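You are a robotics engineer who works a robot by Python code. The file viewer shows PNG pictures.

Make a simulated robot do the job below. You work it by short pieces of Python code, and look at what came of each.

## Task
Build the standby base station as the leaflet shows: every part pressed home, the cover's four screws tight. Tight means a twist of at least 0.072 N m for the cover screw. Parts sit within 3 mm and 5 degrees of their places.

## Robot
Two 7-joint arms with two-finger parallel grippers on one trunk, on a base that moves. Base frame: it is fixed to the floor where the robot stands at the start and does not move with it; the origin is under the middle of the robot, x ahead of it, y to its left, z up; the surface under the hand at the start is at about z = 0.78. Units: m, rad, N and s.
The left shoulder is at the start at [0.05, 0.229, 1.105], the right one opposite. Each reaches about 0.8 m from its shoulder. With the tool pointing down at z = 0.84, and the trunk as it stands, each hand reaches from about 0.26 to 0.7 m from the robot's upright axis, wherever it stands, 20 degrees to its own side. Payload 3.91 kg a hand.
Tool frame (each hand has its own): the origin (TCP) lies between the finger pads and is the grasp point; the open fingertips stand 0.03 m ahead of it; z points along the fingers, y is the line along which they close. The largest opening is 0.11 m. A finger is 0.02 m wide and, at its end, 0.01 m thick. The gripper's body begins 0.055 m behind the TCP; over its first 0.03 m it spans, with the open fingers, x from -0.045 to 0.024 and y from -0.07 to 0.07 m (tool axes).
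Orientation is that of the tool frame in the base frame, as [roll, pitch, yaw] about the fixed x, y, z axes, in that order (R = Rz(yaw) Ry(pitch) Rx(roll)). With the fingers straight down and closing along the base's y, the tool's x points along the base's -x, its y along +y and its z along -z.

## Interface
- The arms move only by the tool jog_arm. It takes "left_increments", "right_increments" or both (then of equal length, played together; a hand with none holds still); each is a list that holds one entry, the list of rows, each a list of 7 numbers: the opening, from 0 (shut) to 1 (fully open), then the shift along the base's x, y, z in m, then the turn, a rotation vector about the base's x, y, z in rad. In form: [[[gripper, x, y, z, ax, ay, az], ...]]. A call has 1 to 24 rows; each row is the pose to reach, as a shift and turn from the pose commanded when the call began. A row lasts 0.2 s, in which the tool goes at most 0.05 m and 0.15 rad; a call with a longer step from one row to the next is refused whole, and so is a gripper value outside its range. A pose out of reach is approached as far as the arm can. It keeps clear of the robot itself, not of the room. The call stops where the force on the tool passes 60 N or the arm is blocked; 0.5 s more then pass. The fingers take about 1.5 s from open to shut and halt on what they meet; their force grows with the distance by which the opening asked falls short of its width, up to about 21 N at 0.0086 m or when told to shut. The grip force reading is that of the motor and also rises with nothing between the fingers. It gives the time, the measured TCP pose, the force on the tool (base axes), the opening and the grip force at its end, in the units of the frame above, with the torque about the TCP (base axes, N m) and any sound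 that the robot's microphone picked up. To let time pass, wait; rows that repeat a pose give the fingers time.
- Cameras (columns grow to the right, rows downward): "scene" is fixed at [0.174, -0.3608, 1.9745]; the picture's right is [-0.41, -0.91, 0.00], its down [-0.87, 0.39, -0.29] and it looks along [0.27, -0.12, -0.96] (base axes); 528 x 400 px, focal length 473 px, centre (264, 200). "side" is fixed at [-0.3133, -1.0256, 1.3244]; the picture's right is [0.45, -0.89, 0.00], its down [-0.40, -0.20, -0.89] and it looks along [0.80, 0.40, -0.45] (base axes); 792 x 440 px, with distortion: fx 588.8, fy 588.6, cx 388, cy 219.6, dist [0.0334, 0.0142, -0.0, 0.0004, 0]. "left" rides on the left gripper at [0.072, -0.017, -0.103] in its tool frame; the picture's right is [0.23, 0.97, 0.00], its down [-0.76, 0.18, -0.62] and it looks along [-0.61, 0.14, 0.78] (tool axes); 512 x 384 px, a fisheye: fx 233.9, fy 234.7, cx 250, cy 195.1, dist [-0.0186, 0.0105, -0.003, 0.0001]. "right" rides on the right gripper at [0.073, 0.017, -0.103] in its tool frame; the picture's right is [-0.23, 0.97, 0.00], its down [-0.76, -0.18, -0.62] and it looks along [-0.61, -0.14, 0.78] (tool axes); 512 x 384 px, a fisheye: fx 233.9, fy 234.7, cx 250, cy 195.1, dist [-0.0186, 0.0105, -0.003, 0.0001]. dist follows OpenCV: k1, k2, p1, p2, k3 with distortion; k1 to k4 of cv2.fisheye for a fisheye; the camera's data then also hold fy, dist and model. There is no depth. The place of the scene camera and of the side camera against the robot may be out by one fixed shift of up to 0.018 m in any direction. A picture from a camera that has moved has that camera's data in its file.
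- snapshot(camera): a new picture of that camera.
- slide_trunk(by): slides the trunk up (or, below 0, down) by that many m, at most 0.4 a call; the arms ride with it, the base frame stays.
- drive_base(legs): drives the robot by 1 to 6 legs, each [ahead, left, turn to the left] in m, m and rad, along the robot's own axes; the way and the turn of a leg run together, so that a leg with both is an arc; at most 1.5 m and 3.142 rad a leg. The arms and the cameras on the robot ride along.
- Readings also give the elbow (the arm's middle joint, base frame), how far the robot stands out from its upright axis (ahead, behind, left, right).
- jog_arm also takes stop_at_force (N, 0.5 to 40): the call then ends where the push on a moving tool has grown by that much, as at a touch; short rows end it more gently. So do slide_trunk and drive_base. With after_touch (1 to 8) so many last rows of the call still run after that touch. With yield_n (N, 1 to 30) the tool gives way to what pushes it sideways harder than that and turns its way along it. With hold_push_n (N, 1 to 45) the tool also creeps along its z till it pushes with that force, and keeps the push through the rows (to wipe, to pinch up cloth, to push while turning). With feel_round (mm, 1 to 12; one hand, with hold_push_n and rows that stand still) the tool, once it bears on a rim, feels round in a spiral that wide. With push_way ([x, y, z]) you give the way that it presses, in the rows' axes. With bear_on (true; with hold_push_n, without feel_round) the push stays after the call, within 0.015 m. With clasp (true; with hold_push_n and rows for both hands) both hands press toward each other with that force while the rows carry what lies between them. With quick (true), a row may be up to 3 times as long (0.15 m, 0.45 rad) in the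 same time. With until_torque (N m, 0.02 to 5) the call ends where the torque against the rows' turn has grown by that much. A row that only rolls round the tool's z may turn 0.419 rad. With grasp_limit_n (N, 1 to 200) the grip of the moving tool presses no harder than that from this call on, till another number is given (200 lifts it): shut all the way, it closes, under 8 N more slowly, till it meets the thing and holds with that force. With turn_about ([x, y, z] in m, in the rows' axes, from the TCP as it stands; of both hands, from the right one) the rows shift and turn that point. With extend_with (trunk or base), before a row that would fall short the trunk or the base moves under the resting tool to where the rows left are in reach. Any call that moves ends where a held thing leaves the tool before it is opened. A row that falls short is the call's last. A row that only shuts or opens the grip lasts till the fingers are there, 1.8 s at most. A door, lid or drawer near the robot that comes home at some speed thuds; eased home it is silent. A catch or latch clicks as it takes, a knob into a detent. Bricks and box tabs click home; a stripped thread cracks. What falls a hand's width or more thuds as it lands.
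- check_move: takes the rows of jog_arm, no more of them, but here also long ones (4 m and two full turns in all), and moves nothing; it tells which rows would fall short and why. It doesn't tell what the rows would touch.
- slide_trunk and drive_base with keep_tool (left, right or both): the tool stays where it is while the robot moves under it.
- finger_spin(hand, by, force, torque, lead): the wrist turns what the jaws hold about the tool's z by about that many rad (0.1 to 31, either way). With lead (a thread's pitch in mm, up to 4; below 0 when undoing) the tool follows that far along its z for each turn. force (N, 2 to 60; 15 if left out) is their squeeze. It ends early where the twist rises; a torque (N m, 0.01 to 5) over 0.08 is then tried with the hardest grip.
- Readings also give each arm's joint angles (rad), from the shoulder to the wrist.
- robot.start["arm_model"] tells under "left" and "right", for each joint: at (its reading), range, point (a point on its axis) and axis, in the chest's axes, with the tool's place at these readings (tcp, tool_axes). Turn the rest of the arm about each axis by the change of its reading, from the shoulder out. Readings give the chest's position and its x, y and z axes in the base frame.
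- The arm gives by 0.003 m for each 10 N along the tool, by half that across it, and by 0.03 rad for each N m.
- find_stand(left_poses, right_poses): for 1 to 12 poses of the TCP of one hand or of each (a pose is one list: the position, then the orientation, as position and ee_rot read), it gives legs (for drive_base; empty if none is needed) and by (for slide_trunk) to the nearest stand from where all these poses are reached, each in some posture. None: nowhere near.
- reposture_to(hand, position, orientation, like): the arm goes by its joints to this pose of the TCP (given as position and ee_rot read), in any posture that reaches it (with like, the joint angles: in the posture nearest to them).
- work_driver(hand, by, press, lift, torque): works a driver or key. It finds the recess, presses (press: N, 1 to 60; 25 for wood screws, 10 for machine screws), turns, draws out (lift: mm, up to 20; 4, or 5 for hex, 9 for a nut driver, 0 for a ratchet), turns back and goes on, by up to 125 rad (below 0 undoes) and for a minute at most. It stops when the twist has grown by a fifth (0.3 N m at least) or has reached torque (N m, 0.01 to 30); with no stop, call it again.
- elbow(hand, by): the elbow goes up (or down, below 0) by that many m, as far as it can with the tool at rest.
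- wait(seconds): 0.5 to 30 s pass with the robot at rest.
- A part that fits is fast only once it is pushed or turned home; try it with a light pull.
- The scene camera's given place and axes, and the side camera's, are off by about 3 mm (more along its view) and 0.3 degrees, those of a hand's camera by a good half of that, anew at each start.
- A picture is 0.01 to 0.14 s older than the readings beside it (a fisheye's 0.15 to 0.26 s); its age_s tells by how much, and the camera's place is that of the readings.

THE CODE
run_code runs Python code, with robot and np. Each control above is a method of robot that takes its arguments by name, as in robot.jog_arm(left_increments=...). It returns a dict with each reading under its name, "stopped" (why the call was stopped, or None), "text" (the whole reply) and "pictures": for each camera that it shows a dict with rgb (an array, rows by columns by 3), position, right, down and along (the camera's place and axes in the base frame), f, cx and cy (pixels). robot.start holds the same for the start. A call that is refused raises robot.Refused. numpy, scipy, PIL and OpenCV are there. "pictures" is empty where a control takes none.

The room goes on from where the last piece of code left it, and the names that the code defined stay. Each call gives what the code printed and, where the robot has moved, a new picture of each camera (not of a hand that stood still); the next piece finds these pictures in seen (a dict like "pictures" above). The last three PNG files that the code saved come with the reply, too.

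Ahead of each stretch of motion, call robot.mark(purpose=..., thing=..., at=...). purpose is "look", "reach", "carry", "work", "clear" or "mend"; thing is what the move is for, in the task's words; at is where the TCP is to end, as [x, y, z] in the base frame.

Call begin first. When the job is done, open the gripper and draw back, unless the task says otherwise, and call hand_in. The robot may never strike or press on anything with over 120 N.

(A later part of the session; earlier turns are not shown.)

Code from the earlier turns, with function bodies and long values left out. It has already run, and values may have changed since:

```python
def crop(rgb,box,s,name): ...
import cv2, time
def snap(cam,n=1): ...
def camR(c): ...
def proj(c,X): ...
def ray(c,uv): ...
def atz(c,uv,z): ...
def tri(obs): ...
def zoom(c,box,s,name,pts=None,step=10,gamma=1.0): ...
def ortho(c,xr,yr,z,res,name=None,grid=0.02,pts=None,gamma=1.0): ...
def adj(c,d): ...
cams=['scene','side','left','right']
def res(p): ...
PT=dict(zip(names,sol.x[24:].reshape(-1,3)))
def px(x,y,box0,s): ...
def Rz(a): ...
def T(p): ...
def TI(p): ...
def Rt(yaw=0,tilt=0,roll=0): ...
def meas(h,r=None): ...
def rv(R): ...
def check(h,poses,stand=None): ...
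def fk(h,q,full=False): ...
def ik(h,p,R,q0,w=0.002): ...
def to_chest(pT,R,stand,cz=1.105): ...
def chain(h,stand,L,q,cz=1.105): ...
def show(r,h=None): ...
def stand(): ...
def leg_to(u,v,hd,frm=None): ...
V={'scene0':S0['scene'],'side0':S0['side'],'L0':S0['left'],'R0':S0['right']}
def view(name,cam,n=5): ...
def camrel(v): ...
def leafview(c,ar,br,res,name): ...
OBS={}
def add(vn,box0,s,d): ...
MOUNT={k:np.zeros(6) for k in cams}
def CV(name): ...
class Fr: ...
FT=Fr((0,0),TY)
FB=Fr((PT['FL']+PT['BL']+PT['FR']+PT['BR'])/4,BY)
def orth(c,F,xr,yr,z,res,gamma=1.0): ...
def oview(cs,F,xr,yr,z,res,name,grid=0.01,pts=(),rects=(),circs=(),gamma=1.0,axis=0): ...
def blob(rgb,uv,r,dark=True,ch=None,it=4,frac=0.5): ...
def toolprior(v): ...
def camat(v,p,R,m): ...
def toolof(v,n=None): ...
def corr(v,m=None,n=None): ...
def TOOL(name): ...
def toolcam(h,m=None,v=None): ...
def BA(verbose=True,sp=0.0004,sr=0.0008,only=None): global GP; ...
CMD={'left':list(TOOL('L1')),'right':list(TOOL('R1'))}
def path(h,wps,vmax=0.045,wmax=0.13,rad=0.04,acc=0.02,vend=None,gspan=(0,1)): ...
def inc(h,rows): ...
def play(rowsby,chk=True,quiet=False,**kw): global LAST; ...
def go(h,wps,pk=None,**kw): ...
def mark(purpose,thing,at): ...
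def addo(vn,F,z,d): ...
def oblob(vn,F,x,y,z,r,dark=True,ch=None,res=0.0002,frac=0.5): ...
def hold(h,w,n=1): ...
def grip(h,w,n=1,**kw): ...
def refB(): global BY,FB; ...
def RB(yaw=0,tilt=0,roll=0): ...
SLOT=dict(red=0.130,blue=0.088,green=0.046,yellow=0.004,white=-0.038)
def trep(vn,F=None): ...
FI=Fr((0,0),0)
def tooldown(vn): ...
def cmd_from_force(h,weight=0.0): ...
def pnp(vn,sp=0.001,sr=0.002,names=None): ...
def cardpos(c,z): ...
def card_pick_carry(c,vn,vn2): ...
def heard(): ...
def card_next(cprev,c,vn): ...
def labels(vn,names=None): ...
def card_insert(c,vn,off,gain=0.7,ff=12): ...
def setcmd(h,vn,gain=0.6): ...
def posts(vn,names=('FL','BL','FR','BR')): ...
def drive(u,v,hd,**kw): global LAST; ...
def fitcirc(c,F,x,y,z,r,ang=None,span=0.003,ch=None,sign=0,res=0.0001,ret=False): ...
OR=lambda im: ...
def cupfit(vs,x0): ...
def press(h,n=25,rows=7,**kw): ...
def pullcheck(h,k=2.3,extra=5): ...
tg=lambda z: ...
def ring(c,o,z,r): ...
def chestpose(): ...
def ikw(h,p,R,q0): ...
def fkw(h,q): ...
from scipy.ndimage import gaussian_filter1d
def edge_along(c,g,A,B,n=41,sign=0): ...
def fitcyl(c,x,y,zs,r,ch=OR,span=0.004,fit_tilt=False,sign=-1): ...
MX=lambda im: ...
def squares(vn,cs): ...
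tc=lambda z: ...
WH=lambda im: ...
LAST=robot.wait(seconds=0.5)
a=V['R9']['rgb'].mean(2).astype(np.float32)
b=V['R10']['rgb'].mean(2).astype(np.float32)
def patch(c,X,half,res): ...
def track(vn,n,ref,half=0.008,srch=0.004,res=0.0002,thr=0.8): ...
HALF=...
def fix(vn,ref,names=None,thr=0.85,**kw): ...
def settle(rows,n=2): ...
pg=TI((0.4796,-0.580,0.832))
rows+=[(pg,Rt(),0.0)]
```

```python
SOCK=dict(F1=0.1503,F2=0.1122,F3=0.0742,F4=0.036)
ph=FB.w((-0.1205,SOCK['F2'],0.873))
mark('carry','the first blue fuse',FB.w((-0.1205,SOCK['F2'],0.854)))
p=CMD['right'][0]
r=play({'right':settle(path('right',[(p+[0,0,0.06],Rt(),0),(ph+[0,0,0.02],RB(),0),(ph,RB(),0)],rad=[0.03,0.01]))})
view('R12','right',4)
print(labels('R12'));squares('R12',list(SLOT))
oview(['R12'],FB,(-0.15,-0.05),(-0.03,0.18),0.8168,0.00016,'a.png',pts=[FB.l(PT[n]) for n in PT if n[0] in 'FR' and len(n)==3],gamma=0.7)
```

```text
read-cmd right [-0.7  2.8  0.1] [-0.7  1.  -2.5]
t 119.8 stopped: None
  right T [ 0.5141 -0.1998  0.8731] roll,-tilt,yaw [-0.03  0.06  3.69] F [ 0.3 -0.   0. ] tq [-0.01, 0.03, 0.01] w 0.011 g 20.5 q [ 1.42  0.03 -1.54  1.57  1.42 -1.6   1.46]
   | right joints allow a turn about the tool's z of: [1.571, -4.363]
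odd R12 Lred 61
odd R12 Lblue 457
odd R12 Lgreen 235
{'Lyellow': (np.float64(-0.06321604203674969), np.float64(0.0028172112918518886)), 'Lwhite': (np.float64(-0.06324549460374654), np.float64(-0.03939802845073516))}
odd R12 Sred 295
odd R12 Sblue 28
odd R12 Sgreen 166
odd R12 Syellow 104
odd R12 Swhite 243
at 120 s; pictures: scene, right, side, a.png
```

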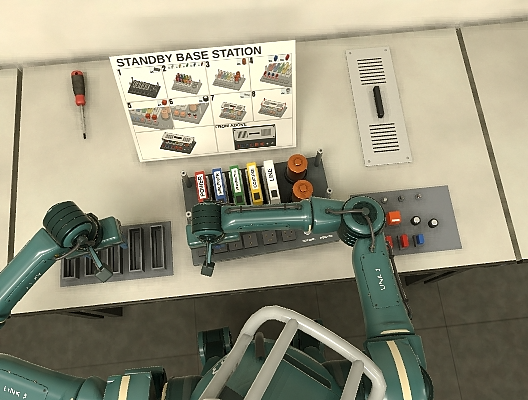

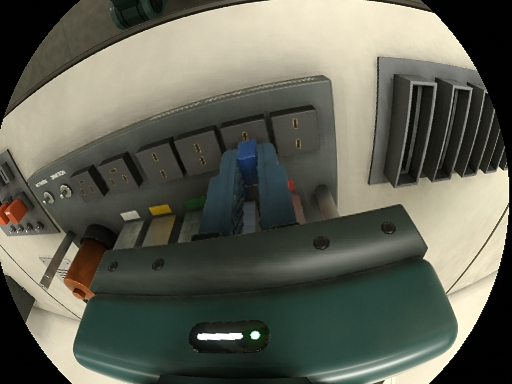

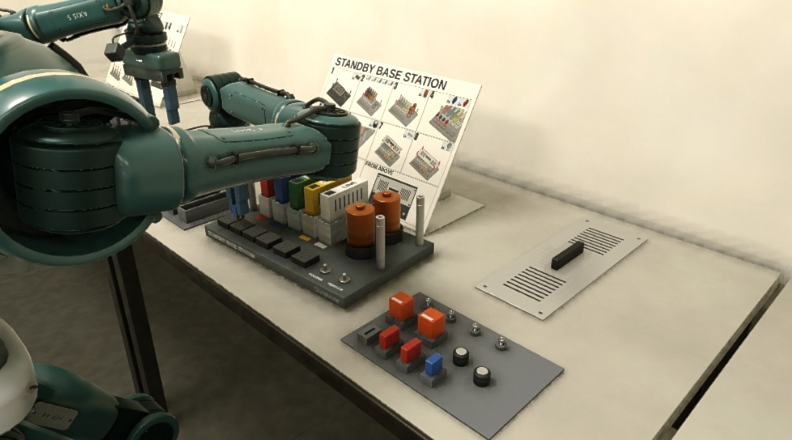

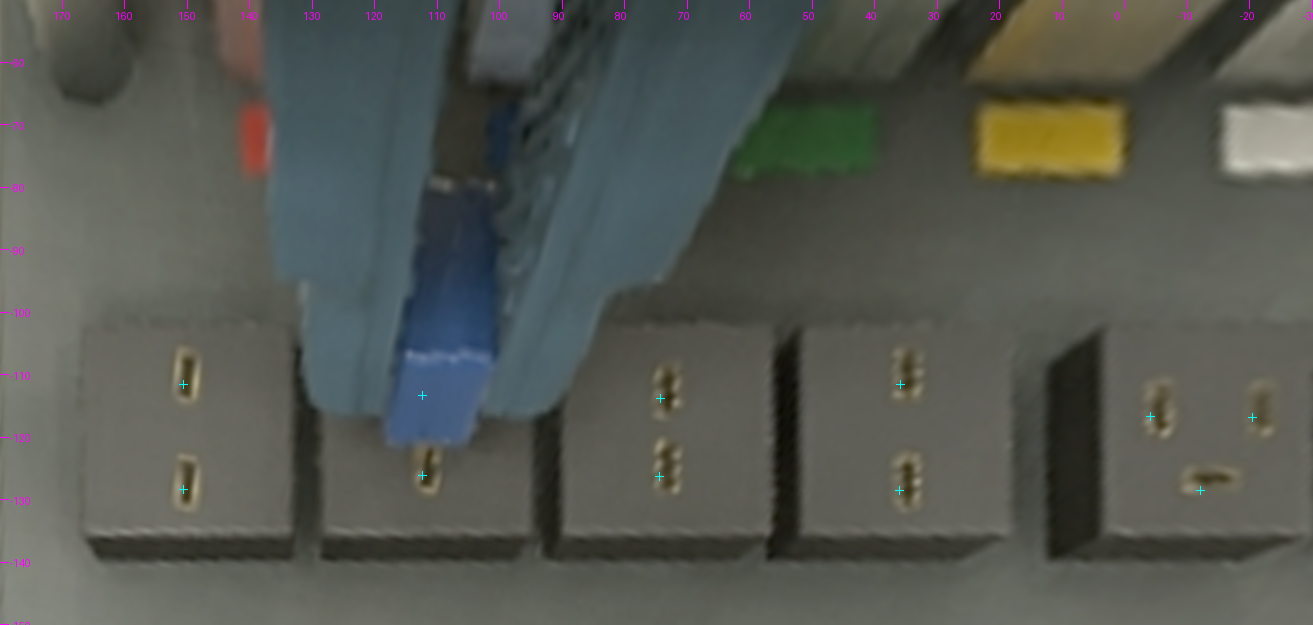

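```python
def brass(vn,n,r=0.0058):
    q=FB.l(PT[n]);c=CV(vn);x,y=q[:2];res=0.0001
    for it in range(3):
        im=orth(c,FB,(x-r,x+r),(y-r,y+r),q[2],res).astype(float);ii,jj=np.mgrid[:im.shape[0],:im.shape[1]];X=x+r-ii*res;Y=y+r-jj*res
        ring_=(np.maximum(np.abs(X-x),np.abs(Y-y))>0.85*r);bg=np.median(im[ring_],0)
        w=np.linalg.norm(im-bg,axis=2);w=np.clip(w-0.25*np.percentile(w,97),0,0.4*np.percentile(w,97))
        w*=((np.abs(X-x)<0.0053)&(np.abs(Y-y)<0.0035)) if not (n[0]=='R' and n[2]=='f') else ((np.abs(Y-y)<0.0055)&(np.abs(X-x)<0.0035))
        x,y=(w*X).sum()/w.sum(),(w*Y).sum()/w.sum()
    addo(vn,FB,q[2],{n:(x,y)});return np.round([x-q[0],y-q[1]],4)
for n in ['F1f','F1b','F3f','F3b','F4f','F4b','R1f','R1l','R1r','R2f','R2l','R2r']: print(n,brass('R12',n),end=' ')
for k,ns in [('L4',['F1f','F1b','F2f','F2b','F3f','F3b','F4f','F4b']),('L7',['F2f','F2b','F3f','F3b','F4b']),('L1',['F1f','F1b','F2f','F2b','F3f','F3b','F4f','F4b','R1f','R1l','R1r','R2f','R2l','R2r'])]:
    for n in ns: brass(k,n)
for k in ['R10','R11']:
    for n in list(OBS): 
        if k in OBS[n] and n in ('fb1','fr1','ry1','R2f','fl1','fl2'): OBS[n].pop(k)
BA(sp=0.002,sr=0.0015,verbose=False);refB()
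for k in cams: print(k,np.round(MOUNT[k]*1000,2))
for n in ['F1f','F1b','F2f','F2b','F3f','F3b','F4f','F4b','R1f','R1l','R1r','R2f','R2l','R2r','fl1','fl2']: print(n,np.round(FB.l(PT[n]),4))
pnp('R12');trep('R12');print(FB.l(CMD['right'][0]))
oview([tooldown('R12')],FI,(-0.03,0.02),(-0.02,0.02),-0.0145,0.00006,'a.png',rects=[(0.0005,0,0.0207,0.011)],gamma=0.7,grid=0.005)
```

```text
F1f [ 0.001  -0.0006] F1b [ 0.0013 -0.0004] F3f [ 0.0018 -0.0011] F3b [ 0.0008 -0.0008] F4f [ 0.0017 -0.0014] F4b [ 0.001  -0.0008] R1f [0.0008 0.0013] R1l [ 0.0001 -0.0003] R1r [0.0001 0.0007] R2f [ 0.0007 -0.0004] R2l [ 0.001  -0.0007] R2r [ 0.0007 -0.0007] B 3.818386553016244 [ 0.64247 -0.30648  0.     ]
scene [ 1.46  8.08  7.61 -2.16 -0.65  6.05]
side [-1.44 13.68  1.02 -0.48  0.95 -1.41]
left [-0.74  1.04  0.43 -0.88  1.74 -1.07]
right [ 1.91  0.62 -1.35 -0.89 -0.91 -0.35]
F1f [-0.1284  0.1506  0.817 ]
F1b [-0.1111  0.1506  0.8167]
F2f [-0.1262  0.1124  0.8168]
F2b [-0.1137  0.1121  0.8175]
F3f [-0.1258  0.0742  0.8174]
F3b [-0.1139  0.0742  0.8174]
F4f [-0.1281  0.036   0.8179]
F4b [-0.1114  0.036   0.8175]
R1f [-0.1274 -0.0123  0.8166]
R1l [-0.1167 -0.004   0.8177]
R1r [-0.1166 -0.0203  0.8178]
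R2f [-0.1276 -0.06    0.8178]
R2l [-0.1166 -0.0521  0.818 ]
R2r [-0.1162 -0.0683  0.8178]
fl1 [-0.1201 -0.1083  0.8085]
fl2 [-0.1201 -0.1524  0.8086]
R12 pnp 14 pts rms px 0.13 shift T [-0.7  0.5 -0.2] [-0.1  0.6  0.7]
R12 tool [-0.1206  0.1147  0.8732] [-0.03  0.17 -0.12]
[-0.12048  0.11215  0.873  ]
at 120 s; pictures: a.png
```

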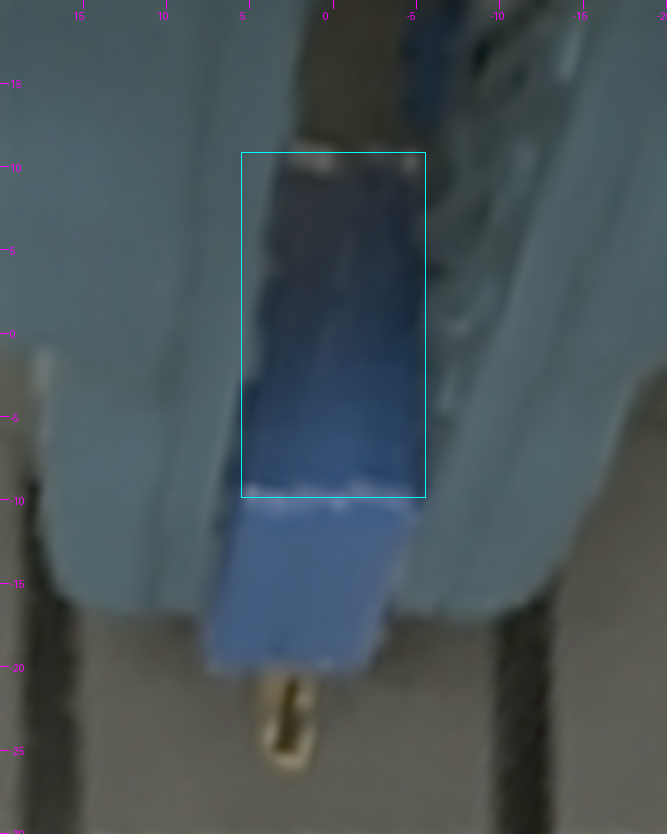

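```python
ALLH=['F1f','F1b','F2f','F2b','F3f','F3b','F4f','F4b','R1f','R1l','R1r','R2f','R2l','R2r']
def fixsock(vn,names,labs=()):
    for it in range(2):
        for n in names: brass(vn,n)
        if labs: labels(vn,labs)
        pnp(vn,sp=0.002)
    trep(vn)
setcmd('right','R12',0.65)
tf=lambda z:FB.w((-0.1199-0.0004,0.1123,z))
r=play({'right':settle(path('right',[(tf(0.8675),RB(),0)],vmax=0.004))})
view('R13','right',4);fixsock('R13',['F1f','F1b','F3f','F3b','F4f','F4b','R1f','R1l','R1r'],['Lyellow','Lwhite'])
view('L21','left',4)
u,v=proj(CV('L21'),tf(0.83))[0];zoom(V['L21'],(int(u)-35,max(0,int(v)-35),int(u)+35,int(v)+35),10,'a.png',gamma=0.7)
```

```text
read-cmd right [ 0.3 -0.9  1. ] [ 0.8 -6.  -2.3]
t 120.7 stopped: None
  right T [ 0.5153 -0.2034  0.8685] roll,-tilt,yaw [ 0.02 -0.34  3.69] F [-0.6  0.3  0.5] tq [0.0, 0.02, -0.01] w 0.011 g 20.4 q [ 1.41  0.04 -1.54  1.58  1.41 -1.59  1.46]
   | right joints allow a turn about the tool's z of: [1.571, -4.363]
R13 pnp 11 pts rms px 0.35 shift T [-0.3  1.1 -1.2] [-0.1 -0.8  1.3]
R13 pnp 11 pts rms px 0.35 shift T [-0.3  1.1 -1.2] [-0.1 -0.8  1.4]
R13 tool [-0.1202  0.1123  0.868 ] [-0.01 -0.35 -0.08]
at 121 s; pictures: scene, right, side, a.png
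```

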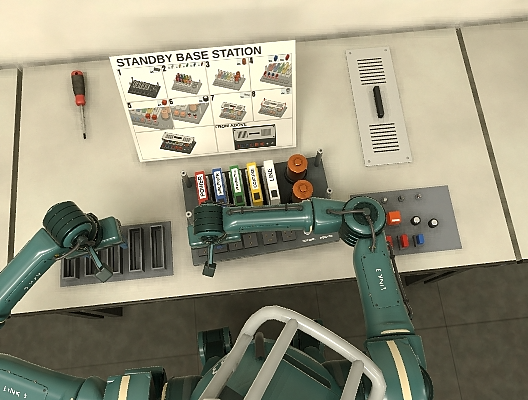

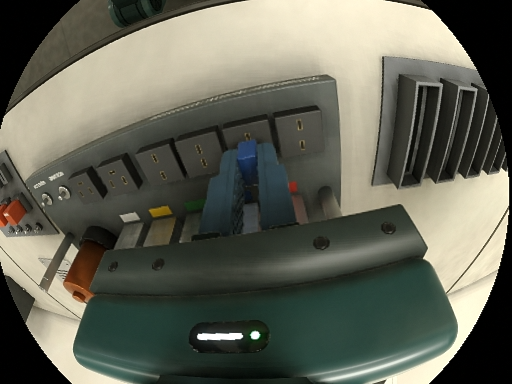

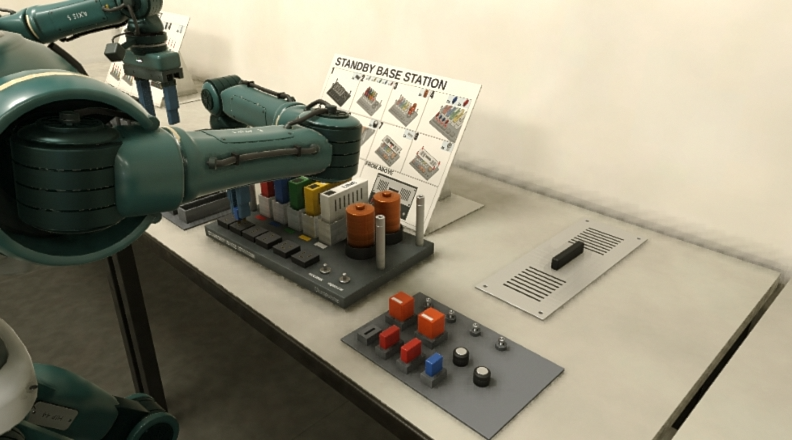

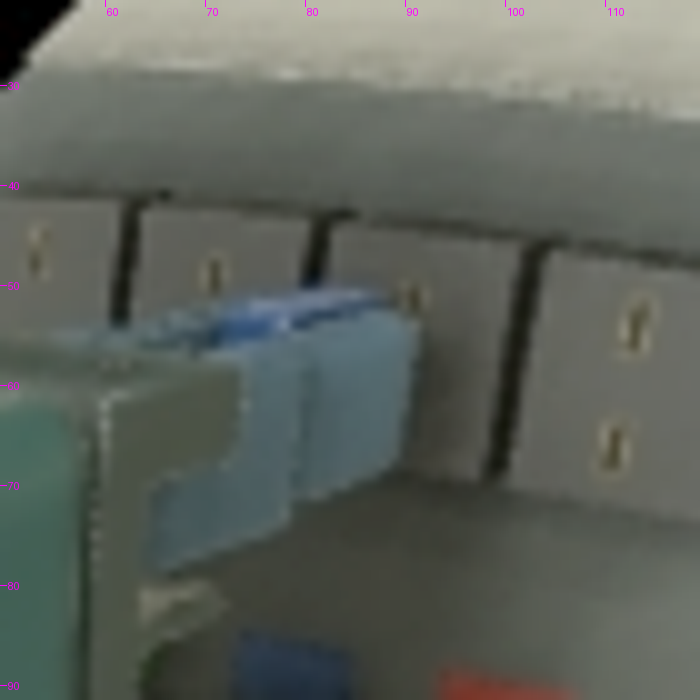

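```python
p,R=CMD['right']
r=go('right',[(p+[0,0,-0.0105],R,0)],pk=dict(vmax=0.003),stop_at_force=5)
print(FB.l(meas('right')[0]))
if meas('right')[0][2]<0.8615:
    mark('work','press the first blue fuse home',tf(0.854))
    s=press('right',20,6);print(FB.l(meas('right')[0]))
```

```text
t 122.3 stopped: stopped in row 4 (right hand): the force on the tool changed by as much as was asked; the commanded pose now lies on the row's line, as far along as the tool got
  right T [ 0.5145 -0.2019  0.8601] roll,-tilt,yaw [ 0.02 -0.34  3.69] F [ 0.7  0.3 -0.5] tq [0.01, -0.01, 0.0] w 0.011 g 21.5 q [ 1.4   0.04 -1.55  1.57  1.39 -1.58  1.46]
   | right joints allow a turn about the tool's z of: [1.571, -4.363]
   | stopped in row 4 (right hand): the force on the tool changed by as much as was asked; the commanded pose now lies on the row's line, as far along as the tool got
[-0.12072  0.11283  0.8601 ]
t 123.8 stopped: None
  right T [ 0.5153 -0.2028  0.8541] roll,-tilt,yaw [ 0.21 -0.46  3.63] F [-0.1 -1.2 21.6] tq [-0.03, 0.12, 0.01] w 0.011 g 21.1 q [ 1.39  0.04 -1.56  1.57  1.38 -1.57  1.46]
   | right joints allow a turn about the tool's z of: [1.571, -4.363]
   | heard: snap
[-0.11996  0.11189  0.8541 ]
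at 124 s; pictures: scene, right, side
```

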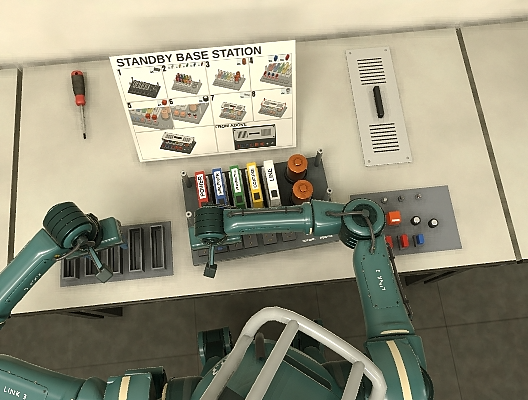

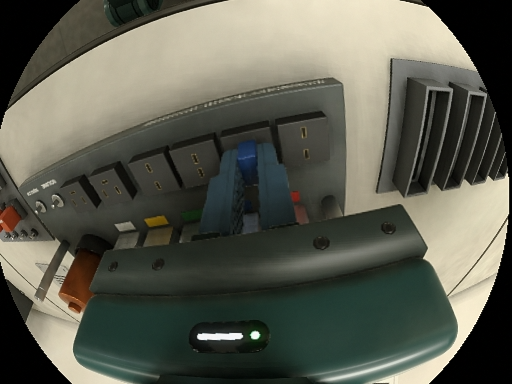

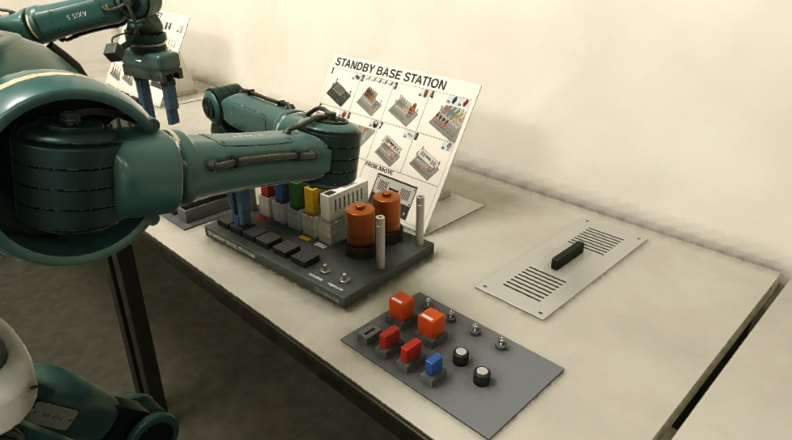

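```python
TRAYL=['trayFL','trayFR','knob1','knob2','fb1','fr1','fr2','fb2','ry1']
GONE={'fb1'}
def to_tray(prev,thing,xy,vn,w_open,w_hov,zh,zg,lift=0.05,ref='R10'):
    p,R=CMD['right'];mark('clear',prev,p+[0,0,lift])
    grip('right',w_open,quiet=True)
    mark('reach',thing,TI((*xy,zg)));h=TI((*xy,zh))
    zt=max(p[2]+lift,0.885)
    r=play({'right':settle(path('right',[(np.r_[p[:2],zt],R,w_open),(np.r_[h[:2],zt-0.008],Rt(),w_hov),(h,Rt(),w_hov)],rad=[0.02,0.012]))})
    assert r and not r['stopped']
    view(vn,'right',3);fix(vn,ref,names=[n for n in TRAYL if n not in GONE],thr=0.88,sp=0.002);trep(vn,FT)
mark('work','try the fuse with a light pull',tf(0.856))
ok=pullcheck('right',k=2.1,extra=3.5)
if ok:
    to_tray('the first blue fuse','the second blue fuse',(0.4796,-0.700),'R14',0.02,0.026,0.86,0.832)
    oview(['R14'],FT,(0.455,0.56),(-0.765,-0.60),0.817,0.00013,'a.png',rects=[(0.4796,-0.70,0.0207,0.011),(0.4796,-0.66,0.027,0.011),(0.4796,-0.62,0.027,0.011)])
```

```text
pull N -4.1 moved mm 0.0 []
  read-cmd right [-1.6 -0.5  0.3] [ 0.4 -1.   3.3]
t 129.8 stopped: None
  right T [ 0.478  -0.7005  0.8603] roll,-tilt,yaw [ 0.02 -0.06  0.19] F [-0.3  0.4 -0.4] tq [0.01, 0.06, 0.01] w 0.0259 g 0.0 q [ 1.25  1.53 -1.42  2.    1.49 -1.43  0.46]
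   | right joints allow a turn about the tool's z of: [2.443, -3.316]
{'trayFL': 0.97, 'trayFR': 0.98, 'knob1': 0.96, 'knob2': None, 'fr2': None, 'fb2': None}
R14 pnp 3 pts rms px 0.14 shift T [-0.5 -0.3 -0.8] [-1.3  0.6  2. ]
R14 tool [ 0.4781 -0.7015  0.8599] [-0.04  0.08  0.3 ]
at 130 s; pictures: scene, right, side, a.png
```

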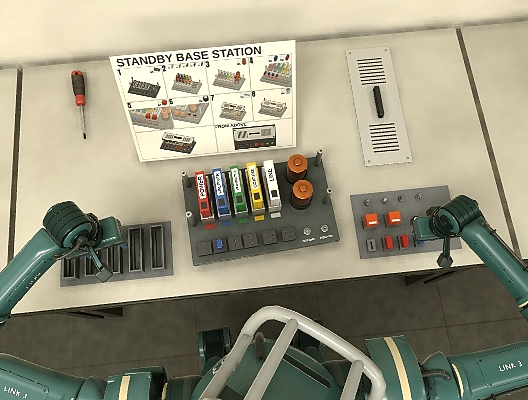

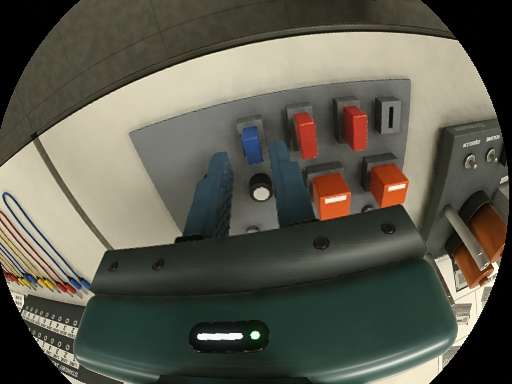

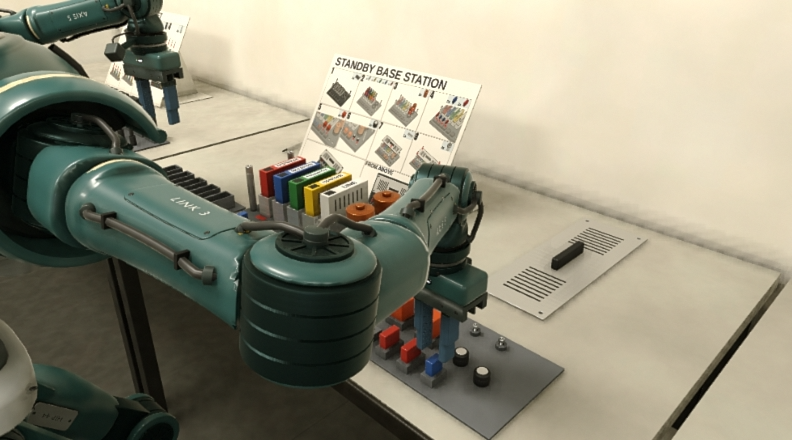

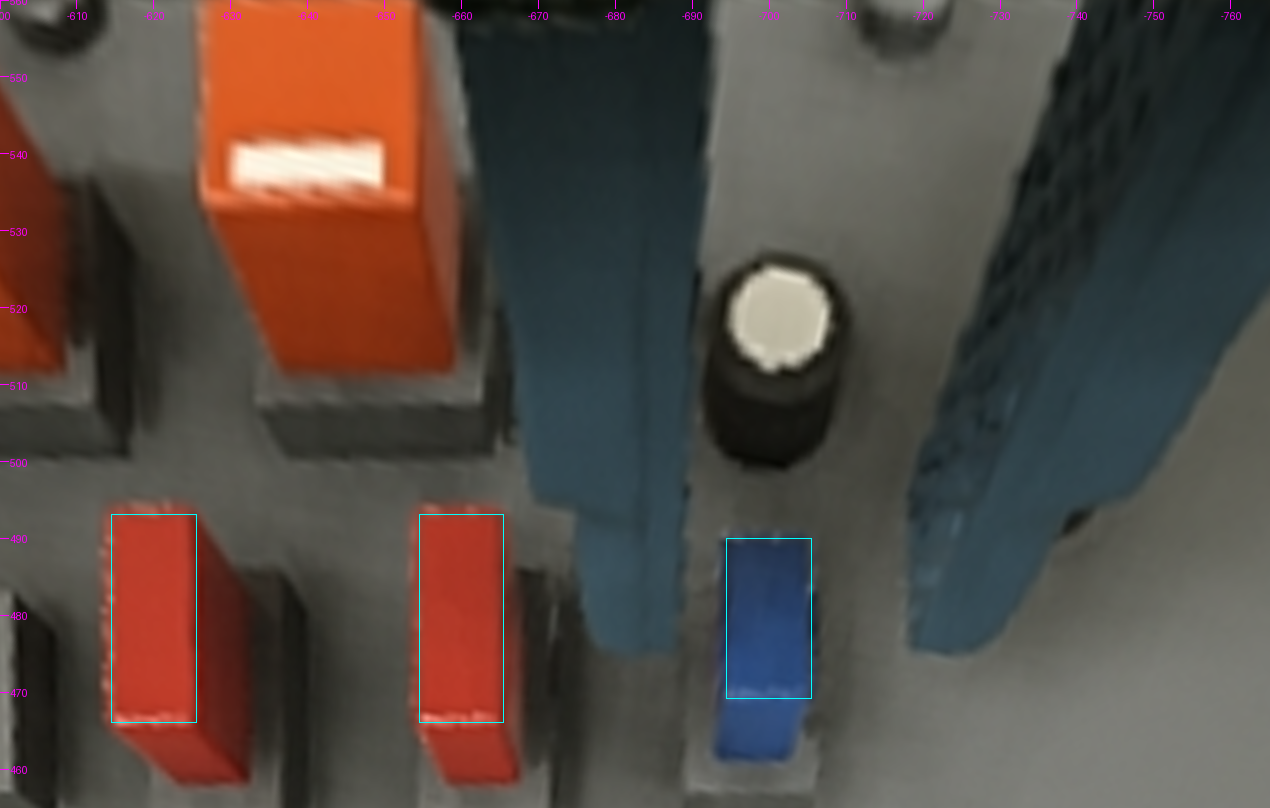

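```python
def front_edge(vn,ztop,half):
    "x of the held part's centre in the tool frame, from its lit front top edge"
    c=tooldown(vn);xr=(-half-0.004,-half+0.004);im=orth(c,FI,xr,(-0.003,0.003),ztop,0.00005).astype(float).mean(2).mean(1)
    xs=xr[1]-np.arange(len(im))*0.00005;s=gaussian_filter1d(im,5)-gaussian_filter1d(im,25);k=s.argmax()
    return xs[k]+half-0.0002,s[k]
print('check on fuse 1',front_edge('R12',-0.0145,0.01035))
def fuse_pick_carry(thing,key,xy,sock,half,vh,vg,vs):
    setcmd('right',vh,0.7);pg=TI((*xy,0.832))
    mark('reach',thing,pg)
    rows=path('right',[(pg,Rt(),0.022)],vmax=0.03);rows+=[(pg,Rt(),0.0)]
    r=play({'right':rows});assert r and not r['stopped'] and 0.009<r['right_gripper_width']<0.013
    GONE.add(key)
    view(vg,'right',3);fix(vg,vh,names=['trayFL','trayFR','knob1','knob2'],sp=0.002);trep(vg,FT);zt=0.817-TOOL(vg)[0][2]
    ph=FB.w((-0.1203,SOCK[sock]-0.0012,0.8725));mark('carry',thing,FB.w((-0.1203,SOCK[sock],0.854)))
    p=CMD['right'][0]
    r=play({'right':settle(path('right',[(p+[0,0,0.06],Rt(),0),(ph+[0,0,0.022],RB(),0),(ph,RB(),0)],rad=[0.03,0.01]))});assert r and not r['stopped']
    view(vs,'right',4);dx,s=front_edge(vs,zt,half);print('top in tool %.4f dx %.4f s %.1f'%(zt,dx,s))
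    return dx,zt
dx,zt=fuse_pick_carry('the second blue fuse','fb2',(0.4801,-0.6999),'F3',0.01035,'R14','R15','R16')
fixsock('R16',['F1f','F1b','F4f','F4b','R1f','R1l','R1r','R2f','R2l','R2r'],['Lwhite'])
oview(['R16'],FB,(-0.15,-0.05),(-0.03,0.18),0.8172,0.00016,'a.png',pts=[FB.l(PT[n]) for n in ALLH],gamma=0.7)
```

```text
check on fuse 1 (np.float64(0.00030000000000000046), np.float64(13.707936873115273))
  read-cmd right [-0.9  1.6  1.3] [-1.6 -1.   3.3]
t 131.3 stopped: None
  right T [ 0.4792 -0.6983  0.8333] roll,-tilt,yaw [-0.09 -0.06  0.19] F [-0.7 -0.5 -0.3] tq [-0.02, -0.02, 0.03] w 0.011 g 20.5 q [ 1.2   1.5  -1.45  1.97  1.45 -1.36  0.47]
   | right joints allow a turn about the tool's z of: [2.443, -3.491]
{'trayFL': None, 'trayFR': 0.99, 'knob1': None}
R15 pnp 1 pts rms px 0.00 shift T [-0.4 -0.2  0.1] [-0.  0. -0.]
R15 tool [ 0.4804 -0.6993  0.8339] [-0.08  0.04  0.19]
  read-cmd right [-1.9  1.3  0.8] [-0.9  5.  -4.3]
t 134.6 stopped: None
  right T [ 0.5157 -0.2404  0.8733] roll,-tilt,yaw [-0.03  0.29  3.57] F [ 0.1  0.1 -0.2] tq [0.01, -0.02, 0.02] w 0.0109 g 21.1 q [ 1.4   0.16 -1.52  1.69  1.41 -1.61  1.45]
   | right joints allow a turn about the tool's z of: [1.571, -4.363]
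top in tool -0.0169 dx 0.0009 s 13.3
R16 pnp 11 pts rms px 0.22 shift T [-0.4  0.1 -1.3] [-2.1  0.1  0.8]
R16 pnp 11 pts rms px 0.21 shift T [-0.4  0.1 -1.3] [-2.1  0.1  0.8]
R16 tool [-0.1215  0.0733  0.8728] [-0.12  0.24 -0.18]
at 135 s; pictures: scene, right, side, a.png
```

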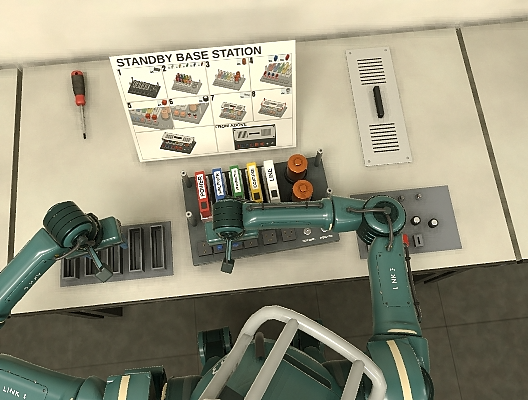

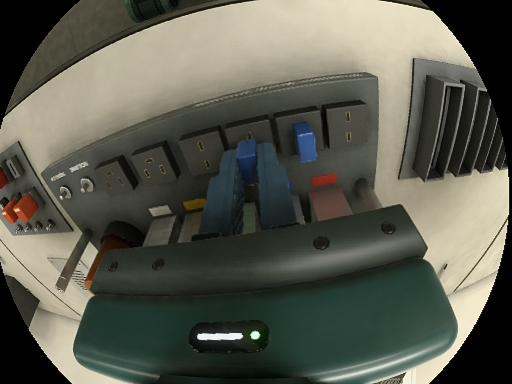

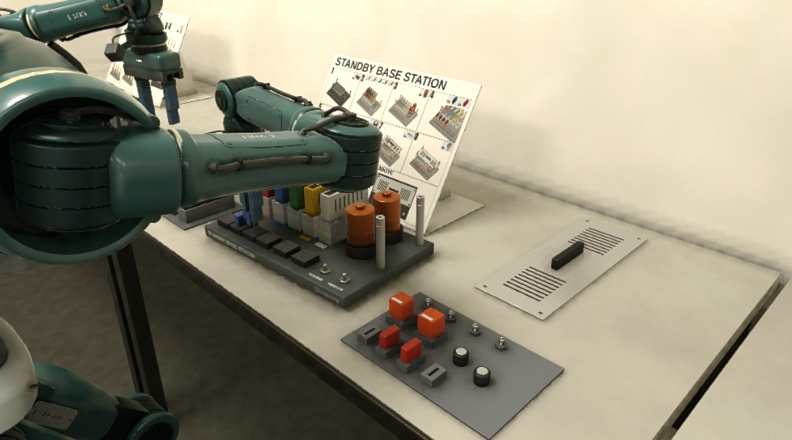

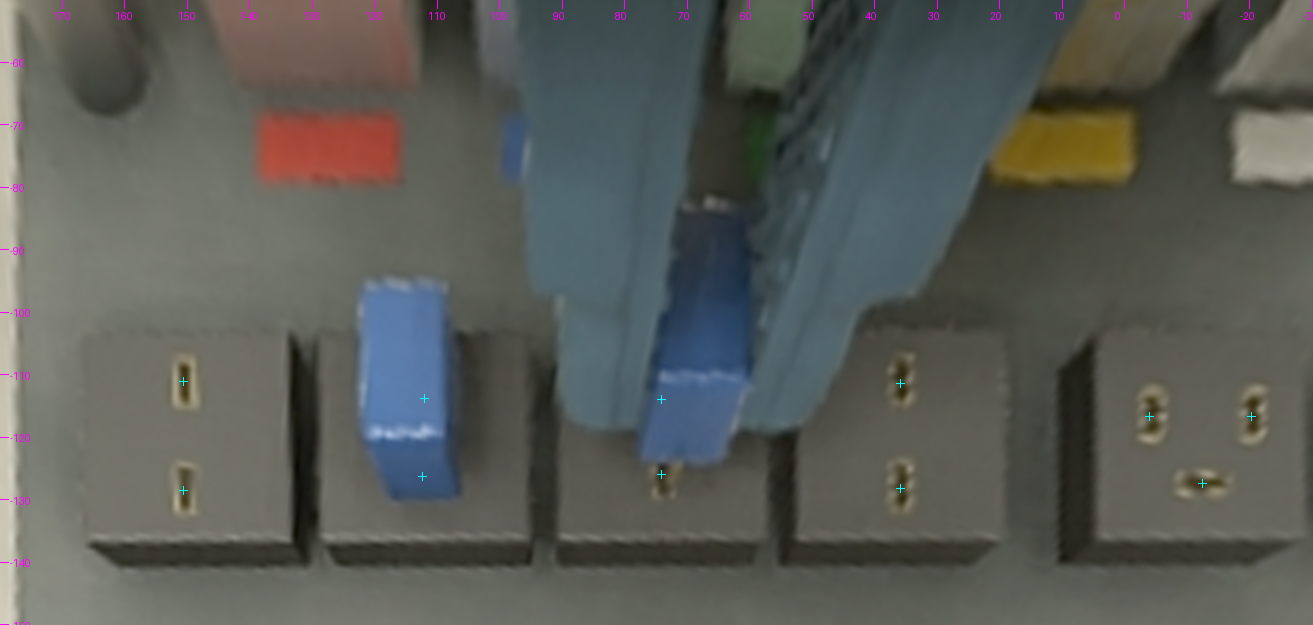

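```python
def plug(thing,xy,dx,zt,vs,vs2,holes,labs,depth=0.0225,ztop=0.8172,pin=0.010,push=20,dy=0.0):
    zs=ztop+depth-zt
    tf=lambda z:FB.w((xy[0]-dx,xy[1]-dy,z))
    mark('carry',thing,tf(zs))
    def tiperr(vn):
        p,R=TOOL(vn);tip=p+R@np.array([-dx,dy,-zt+depth+pin]);return FB.l(tip)-[xy[0],xy[1],ztop]
    e=tiperr(vs);print('tip error',np.round(e*1000,1))
    p,R=CMD['right'];r=play({'right':settle(path('right',[(p-FB.R@np.array([0.9*e[0],0.9*e[1],e[2]-0.003]),R,0)],vmax=0.004))})
    view(vs2,'right',4);fixsock(vs2,holes,labs);e=tiperr(vs2);print('tip error',np.round(e*1000,1))
    if np.abs(e[:2]).max()>0.002: return False
    p,R=CMD['right'];d=-FB.R@np.array([e[0],e[1],0])*0.8
    r=go('right',[(p+d+[0,0,-0.001],R,0),(p+d+[0,0,-e[2]-0.004],R,0)],pk=dict(vmax=0.003,rad=0.0005),stop_at_force=6)
    z=meas('right')[0][2];print('z',z,'seated',zs)
    if z>zs+pin-0.0005: print('on top?');return False
    mark('work','press %s home'%thing,tf(zs))
    s=press('right',push,6);print(FB.l(meas('right')[0]),'expected z',zs)
    if not s: return False
    return pullcheck('right',k=2.1,extra=3.5)
ok=plug('the second blue fuse',(-0.1199,0.0742),0.0006,-0.0163,'R16','R17',['F1f','F1b','F4f','F4b','R1f','R1l','R1r','R2f','R2l','R2r'],['Lwhite','Lred']);print(ok)
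if ok:
    to_tray('the second blue fuse','the first red fuse',(0.4801,-0.6195),'R18',0.02,0.026,0.86,0.832)
    oview(['R18'],FT,(0.455,0.56),(-0.72,-0.555),0.817,0.00013,'a.png',rects=[(0.4801,-0.66,0.027,0.011),(0.4801,-0.62,0.027,0.011)])
```

```text
tip error [-1.2 -1.   6.8]
  read-cmd right [-1.9  0.3  1.4] [-0.9  5.  -4.3]
t 135.5 stopped: None
  right T [ 0.5167 -0.2405  0.8701] roll,-tilt,yaw [-0.03  0.29  3.57] F [-0.5 -0.2  0.3] tq [0.01, -0.03, 0.06] w 0.0109 g 21.0 q [ 1.4   0.16 -1.52  1.68  1.4  -1.61  1.44]
   | right joints allow a turn about the tool's z of: [1.571, -4.363]
R17 pnp 12 pts rms px 0.26 shift T [ 0.2  0.3 -1.2] [-0.7 -0.5  1.1]
R17 pnp 12 pts rms px 0.25 shift T [ 0.2  0.3 -1.2] [-0.6 -0.5  1.1]
R17 tool [-0.1196  0.0737  0.8691] [-0.06  0.29 -0.14]
tip error [ 0.7 -0.6  3.1]
  read-cmd right [1.  0.5 3.3] [-0.9  5.  -4.3]
t 136.4 stopped: None
  right T [ 0.519  -0.2398  0.8649] roll,-tilt,yaw [-0.03  0.29  3.57] F [ 0.3 -0.5  1. ] tq [-0.03, -0.03, 0.01] w 0.0109 g 21.0 q [ 1.39  0.16 -1.53  1.67  1.4  -1.6   1.44]
   | right joints allow a turn about the tool's z of: [1.745, -4.363]
z 0.8649 seated 0.856
t 137.8 stopped: None
  right T [ 0.5173 -0.2397  0.8549] roll,-tilt,yaw [0.09 0.11 3.57] F [-1.1 -3.2 19.4] tq [-0.11, 0.1, 0.03] w 0.0109 g 20.4 q [ 1.37  0.16 -1.54  1.66  1.37 -1.58  1.43]
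   | right joints allow a turn about the tool's z of: [1.745, -4.363]
   | heard: snap
[-0.12046  0.07492  0.8549 ] expected z 0.856
pull N -3.0 moved mm 0.0 []
True
  read-cmd right [0.6 1.5 2.6] [ 2.6 -4.   4.3]
t 142.8 stopped: None
  right T [ 0.4807 -0.618   0.8626] roll,-tilt,yaw [ 0.15 -0.23  0.25] F [-0.8  0.2  0.8] tq [0.03, 0.0, -0.06] w 0.0259 g 0.0 q [ 1.24  1.38 -1.39  2.13  1.44 -1.48  0.74]
   | right joints allow a turn about the tool's z of: [2.269, -3.665]
{'trayFL': 0.98, 'trayFR': 0.99, 'knob1': 0.97, 'knob2': 0.97, 'fr2': None}
R18 pnp 4 pts rms px 0.16 shift T [-0.5 -0.5 -1.7] [-0.2  0.5  1.1]
R18 tool [ 0.4815 -0.6198  0.8606] [ 0.15 -0.13  0.35]
at 143 s; pictures: scene, right, side, a.png
```

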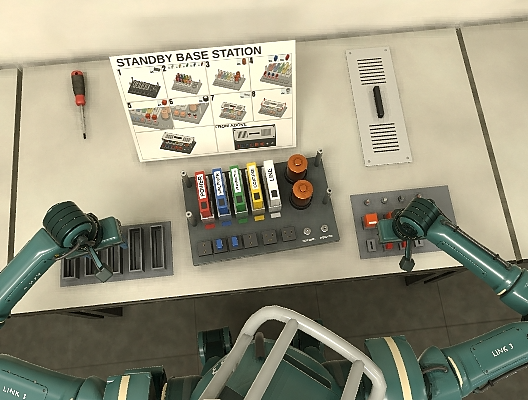

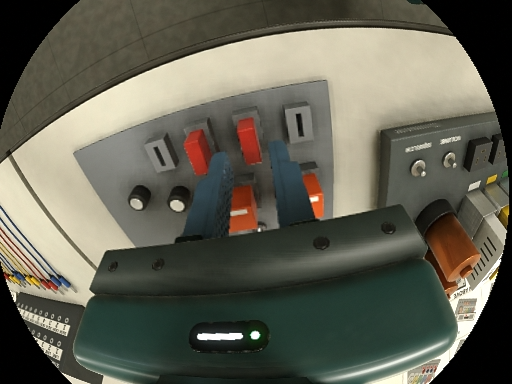

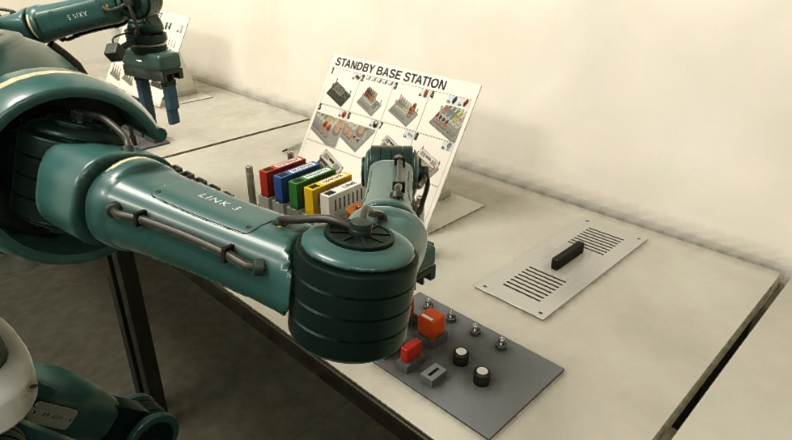

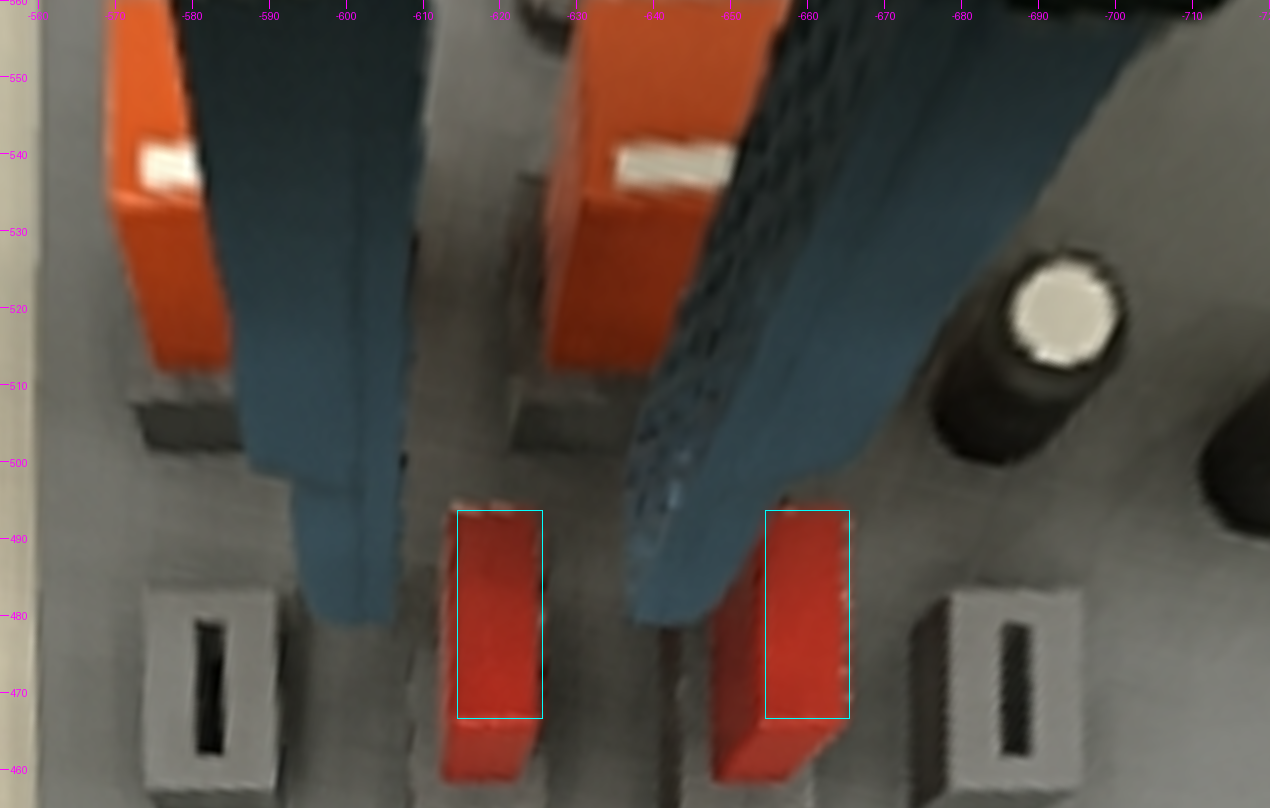

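```python
dx,zt=fuse_pick_carry('the first red fuse','fr1',(0.4805,-0.6196),'F1',0.014,'R18','R19','R20')
H=['F4f','F4b','R1f','R1l','R1r'];fixsock('R20',H,['Lwhite','Lyellow','Lgreen'])
oview(['R20'],FB,(-0.15,-0.05),(-0.03,0.18),0.8172,0.00016,'a.png',pts=[FB.l(PT[n]) for n in ALLH],gamma=0.7)
oview([tooldown('R20')],FI,(-0.03,0.02),(-0.02,0.02),zt,0.00006,'b.png',rects=[(dx,0,0.028,0.011)],gamma=0.7,grid=0.005)
```

```text
read-cmd right [-0.2  0.4  1.4] [ 4.6 -1.  -3.7]
t 144.5 stopped: None
  right T [ 0.4803 -0.6192  0.8334] roll,-tilt,yaw [ 0.26 -0.06 -0.21] F [0.1 0.3 1.6] tq [0.04, -0.02, -0.02] w 0.0112 g 21.0 q [ 1.18  1.36 -1.42  2.11  1.38 -1.4   0.75]
   | right joints allow a turn about the tool's z of: [2.269, -3.665]
{'trayFL': 0.98, 'trayFR': 0.99, 'knob1': 0.98, 'knob2': 0.97}
R19 pnp 4 pts rms px 0.12 shift T [-0.3 -1.2 -1.8] [0.1 0.3 0.5]
R19 tool [ 0.4805 -0.6205  0.832 ] [ 0.25 -0.09 -0.13]
  read-cmd right [-1.8 -1.1  0. ] [2.6 0.2 2.7]
t 147.9 stopped: None
  right T [ 0.5107 -0.1668  0.8725] roll,-tilt,yaw [ 0.15 -0.    3.97] F [-0.3  0.1 -0.1] tq [-0.01, 0.0, -0.05] w 0.0112 g 20.4 q [ 1.39 -0.08 -1.51  1.46  1.39 -1.62  1.45]
   | right joints allow a turn about the tool's z of: [1.571, -4.363]
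top in tool -0.0150 dx -0.0001 s 13.7
R20 pnp 8 pts rms px 0.29 shift T [-0.2  1.3 -1.1] [ 1.  -0.8 -0.8]
R20 pnp 8 pts rms px 0.29 shift T [-0.2  1.3 -1.1] [ 1.  -0.7 -0.8]
R20 tool [-0.1214  0.1495  0.872 ] [ 0.22 -0.06  0.09]
at 148 s; pictures: scene, right, side, a.png, b.png
```

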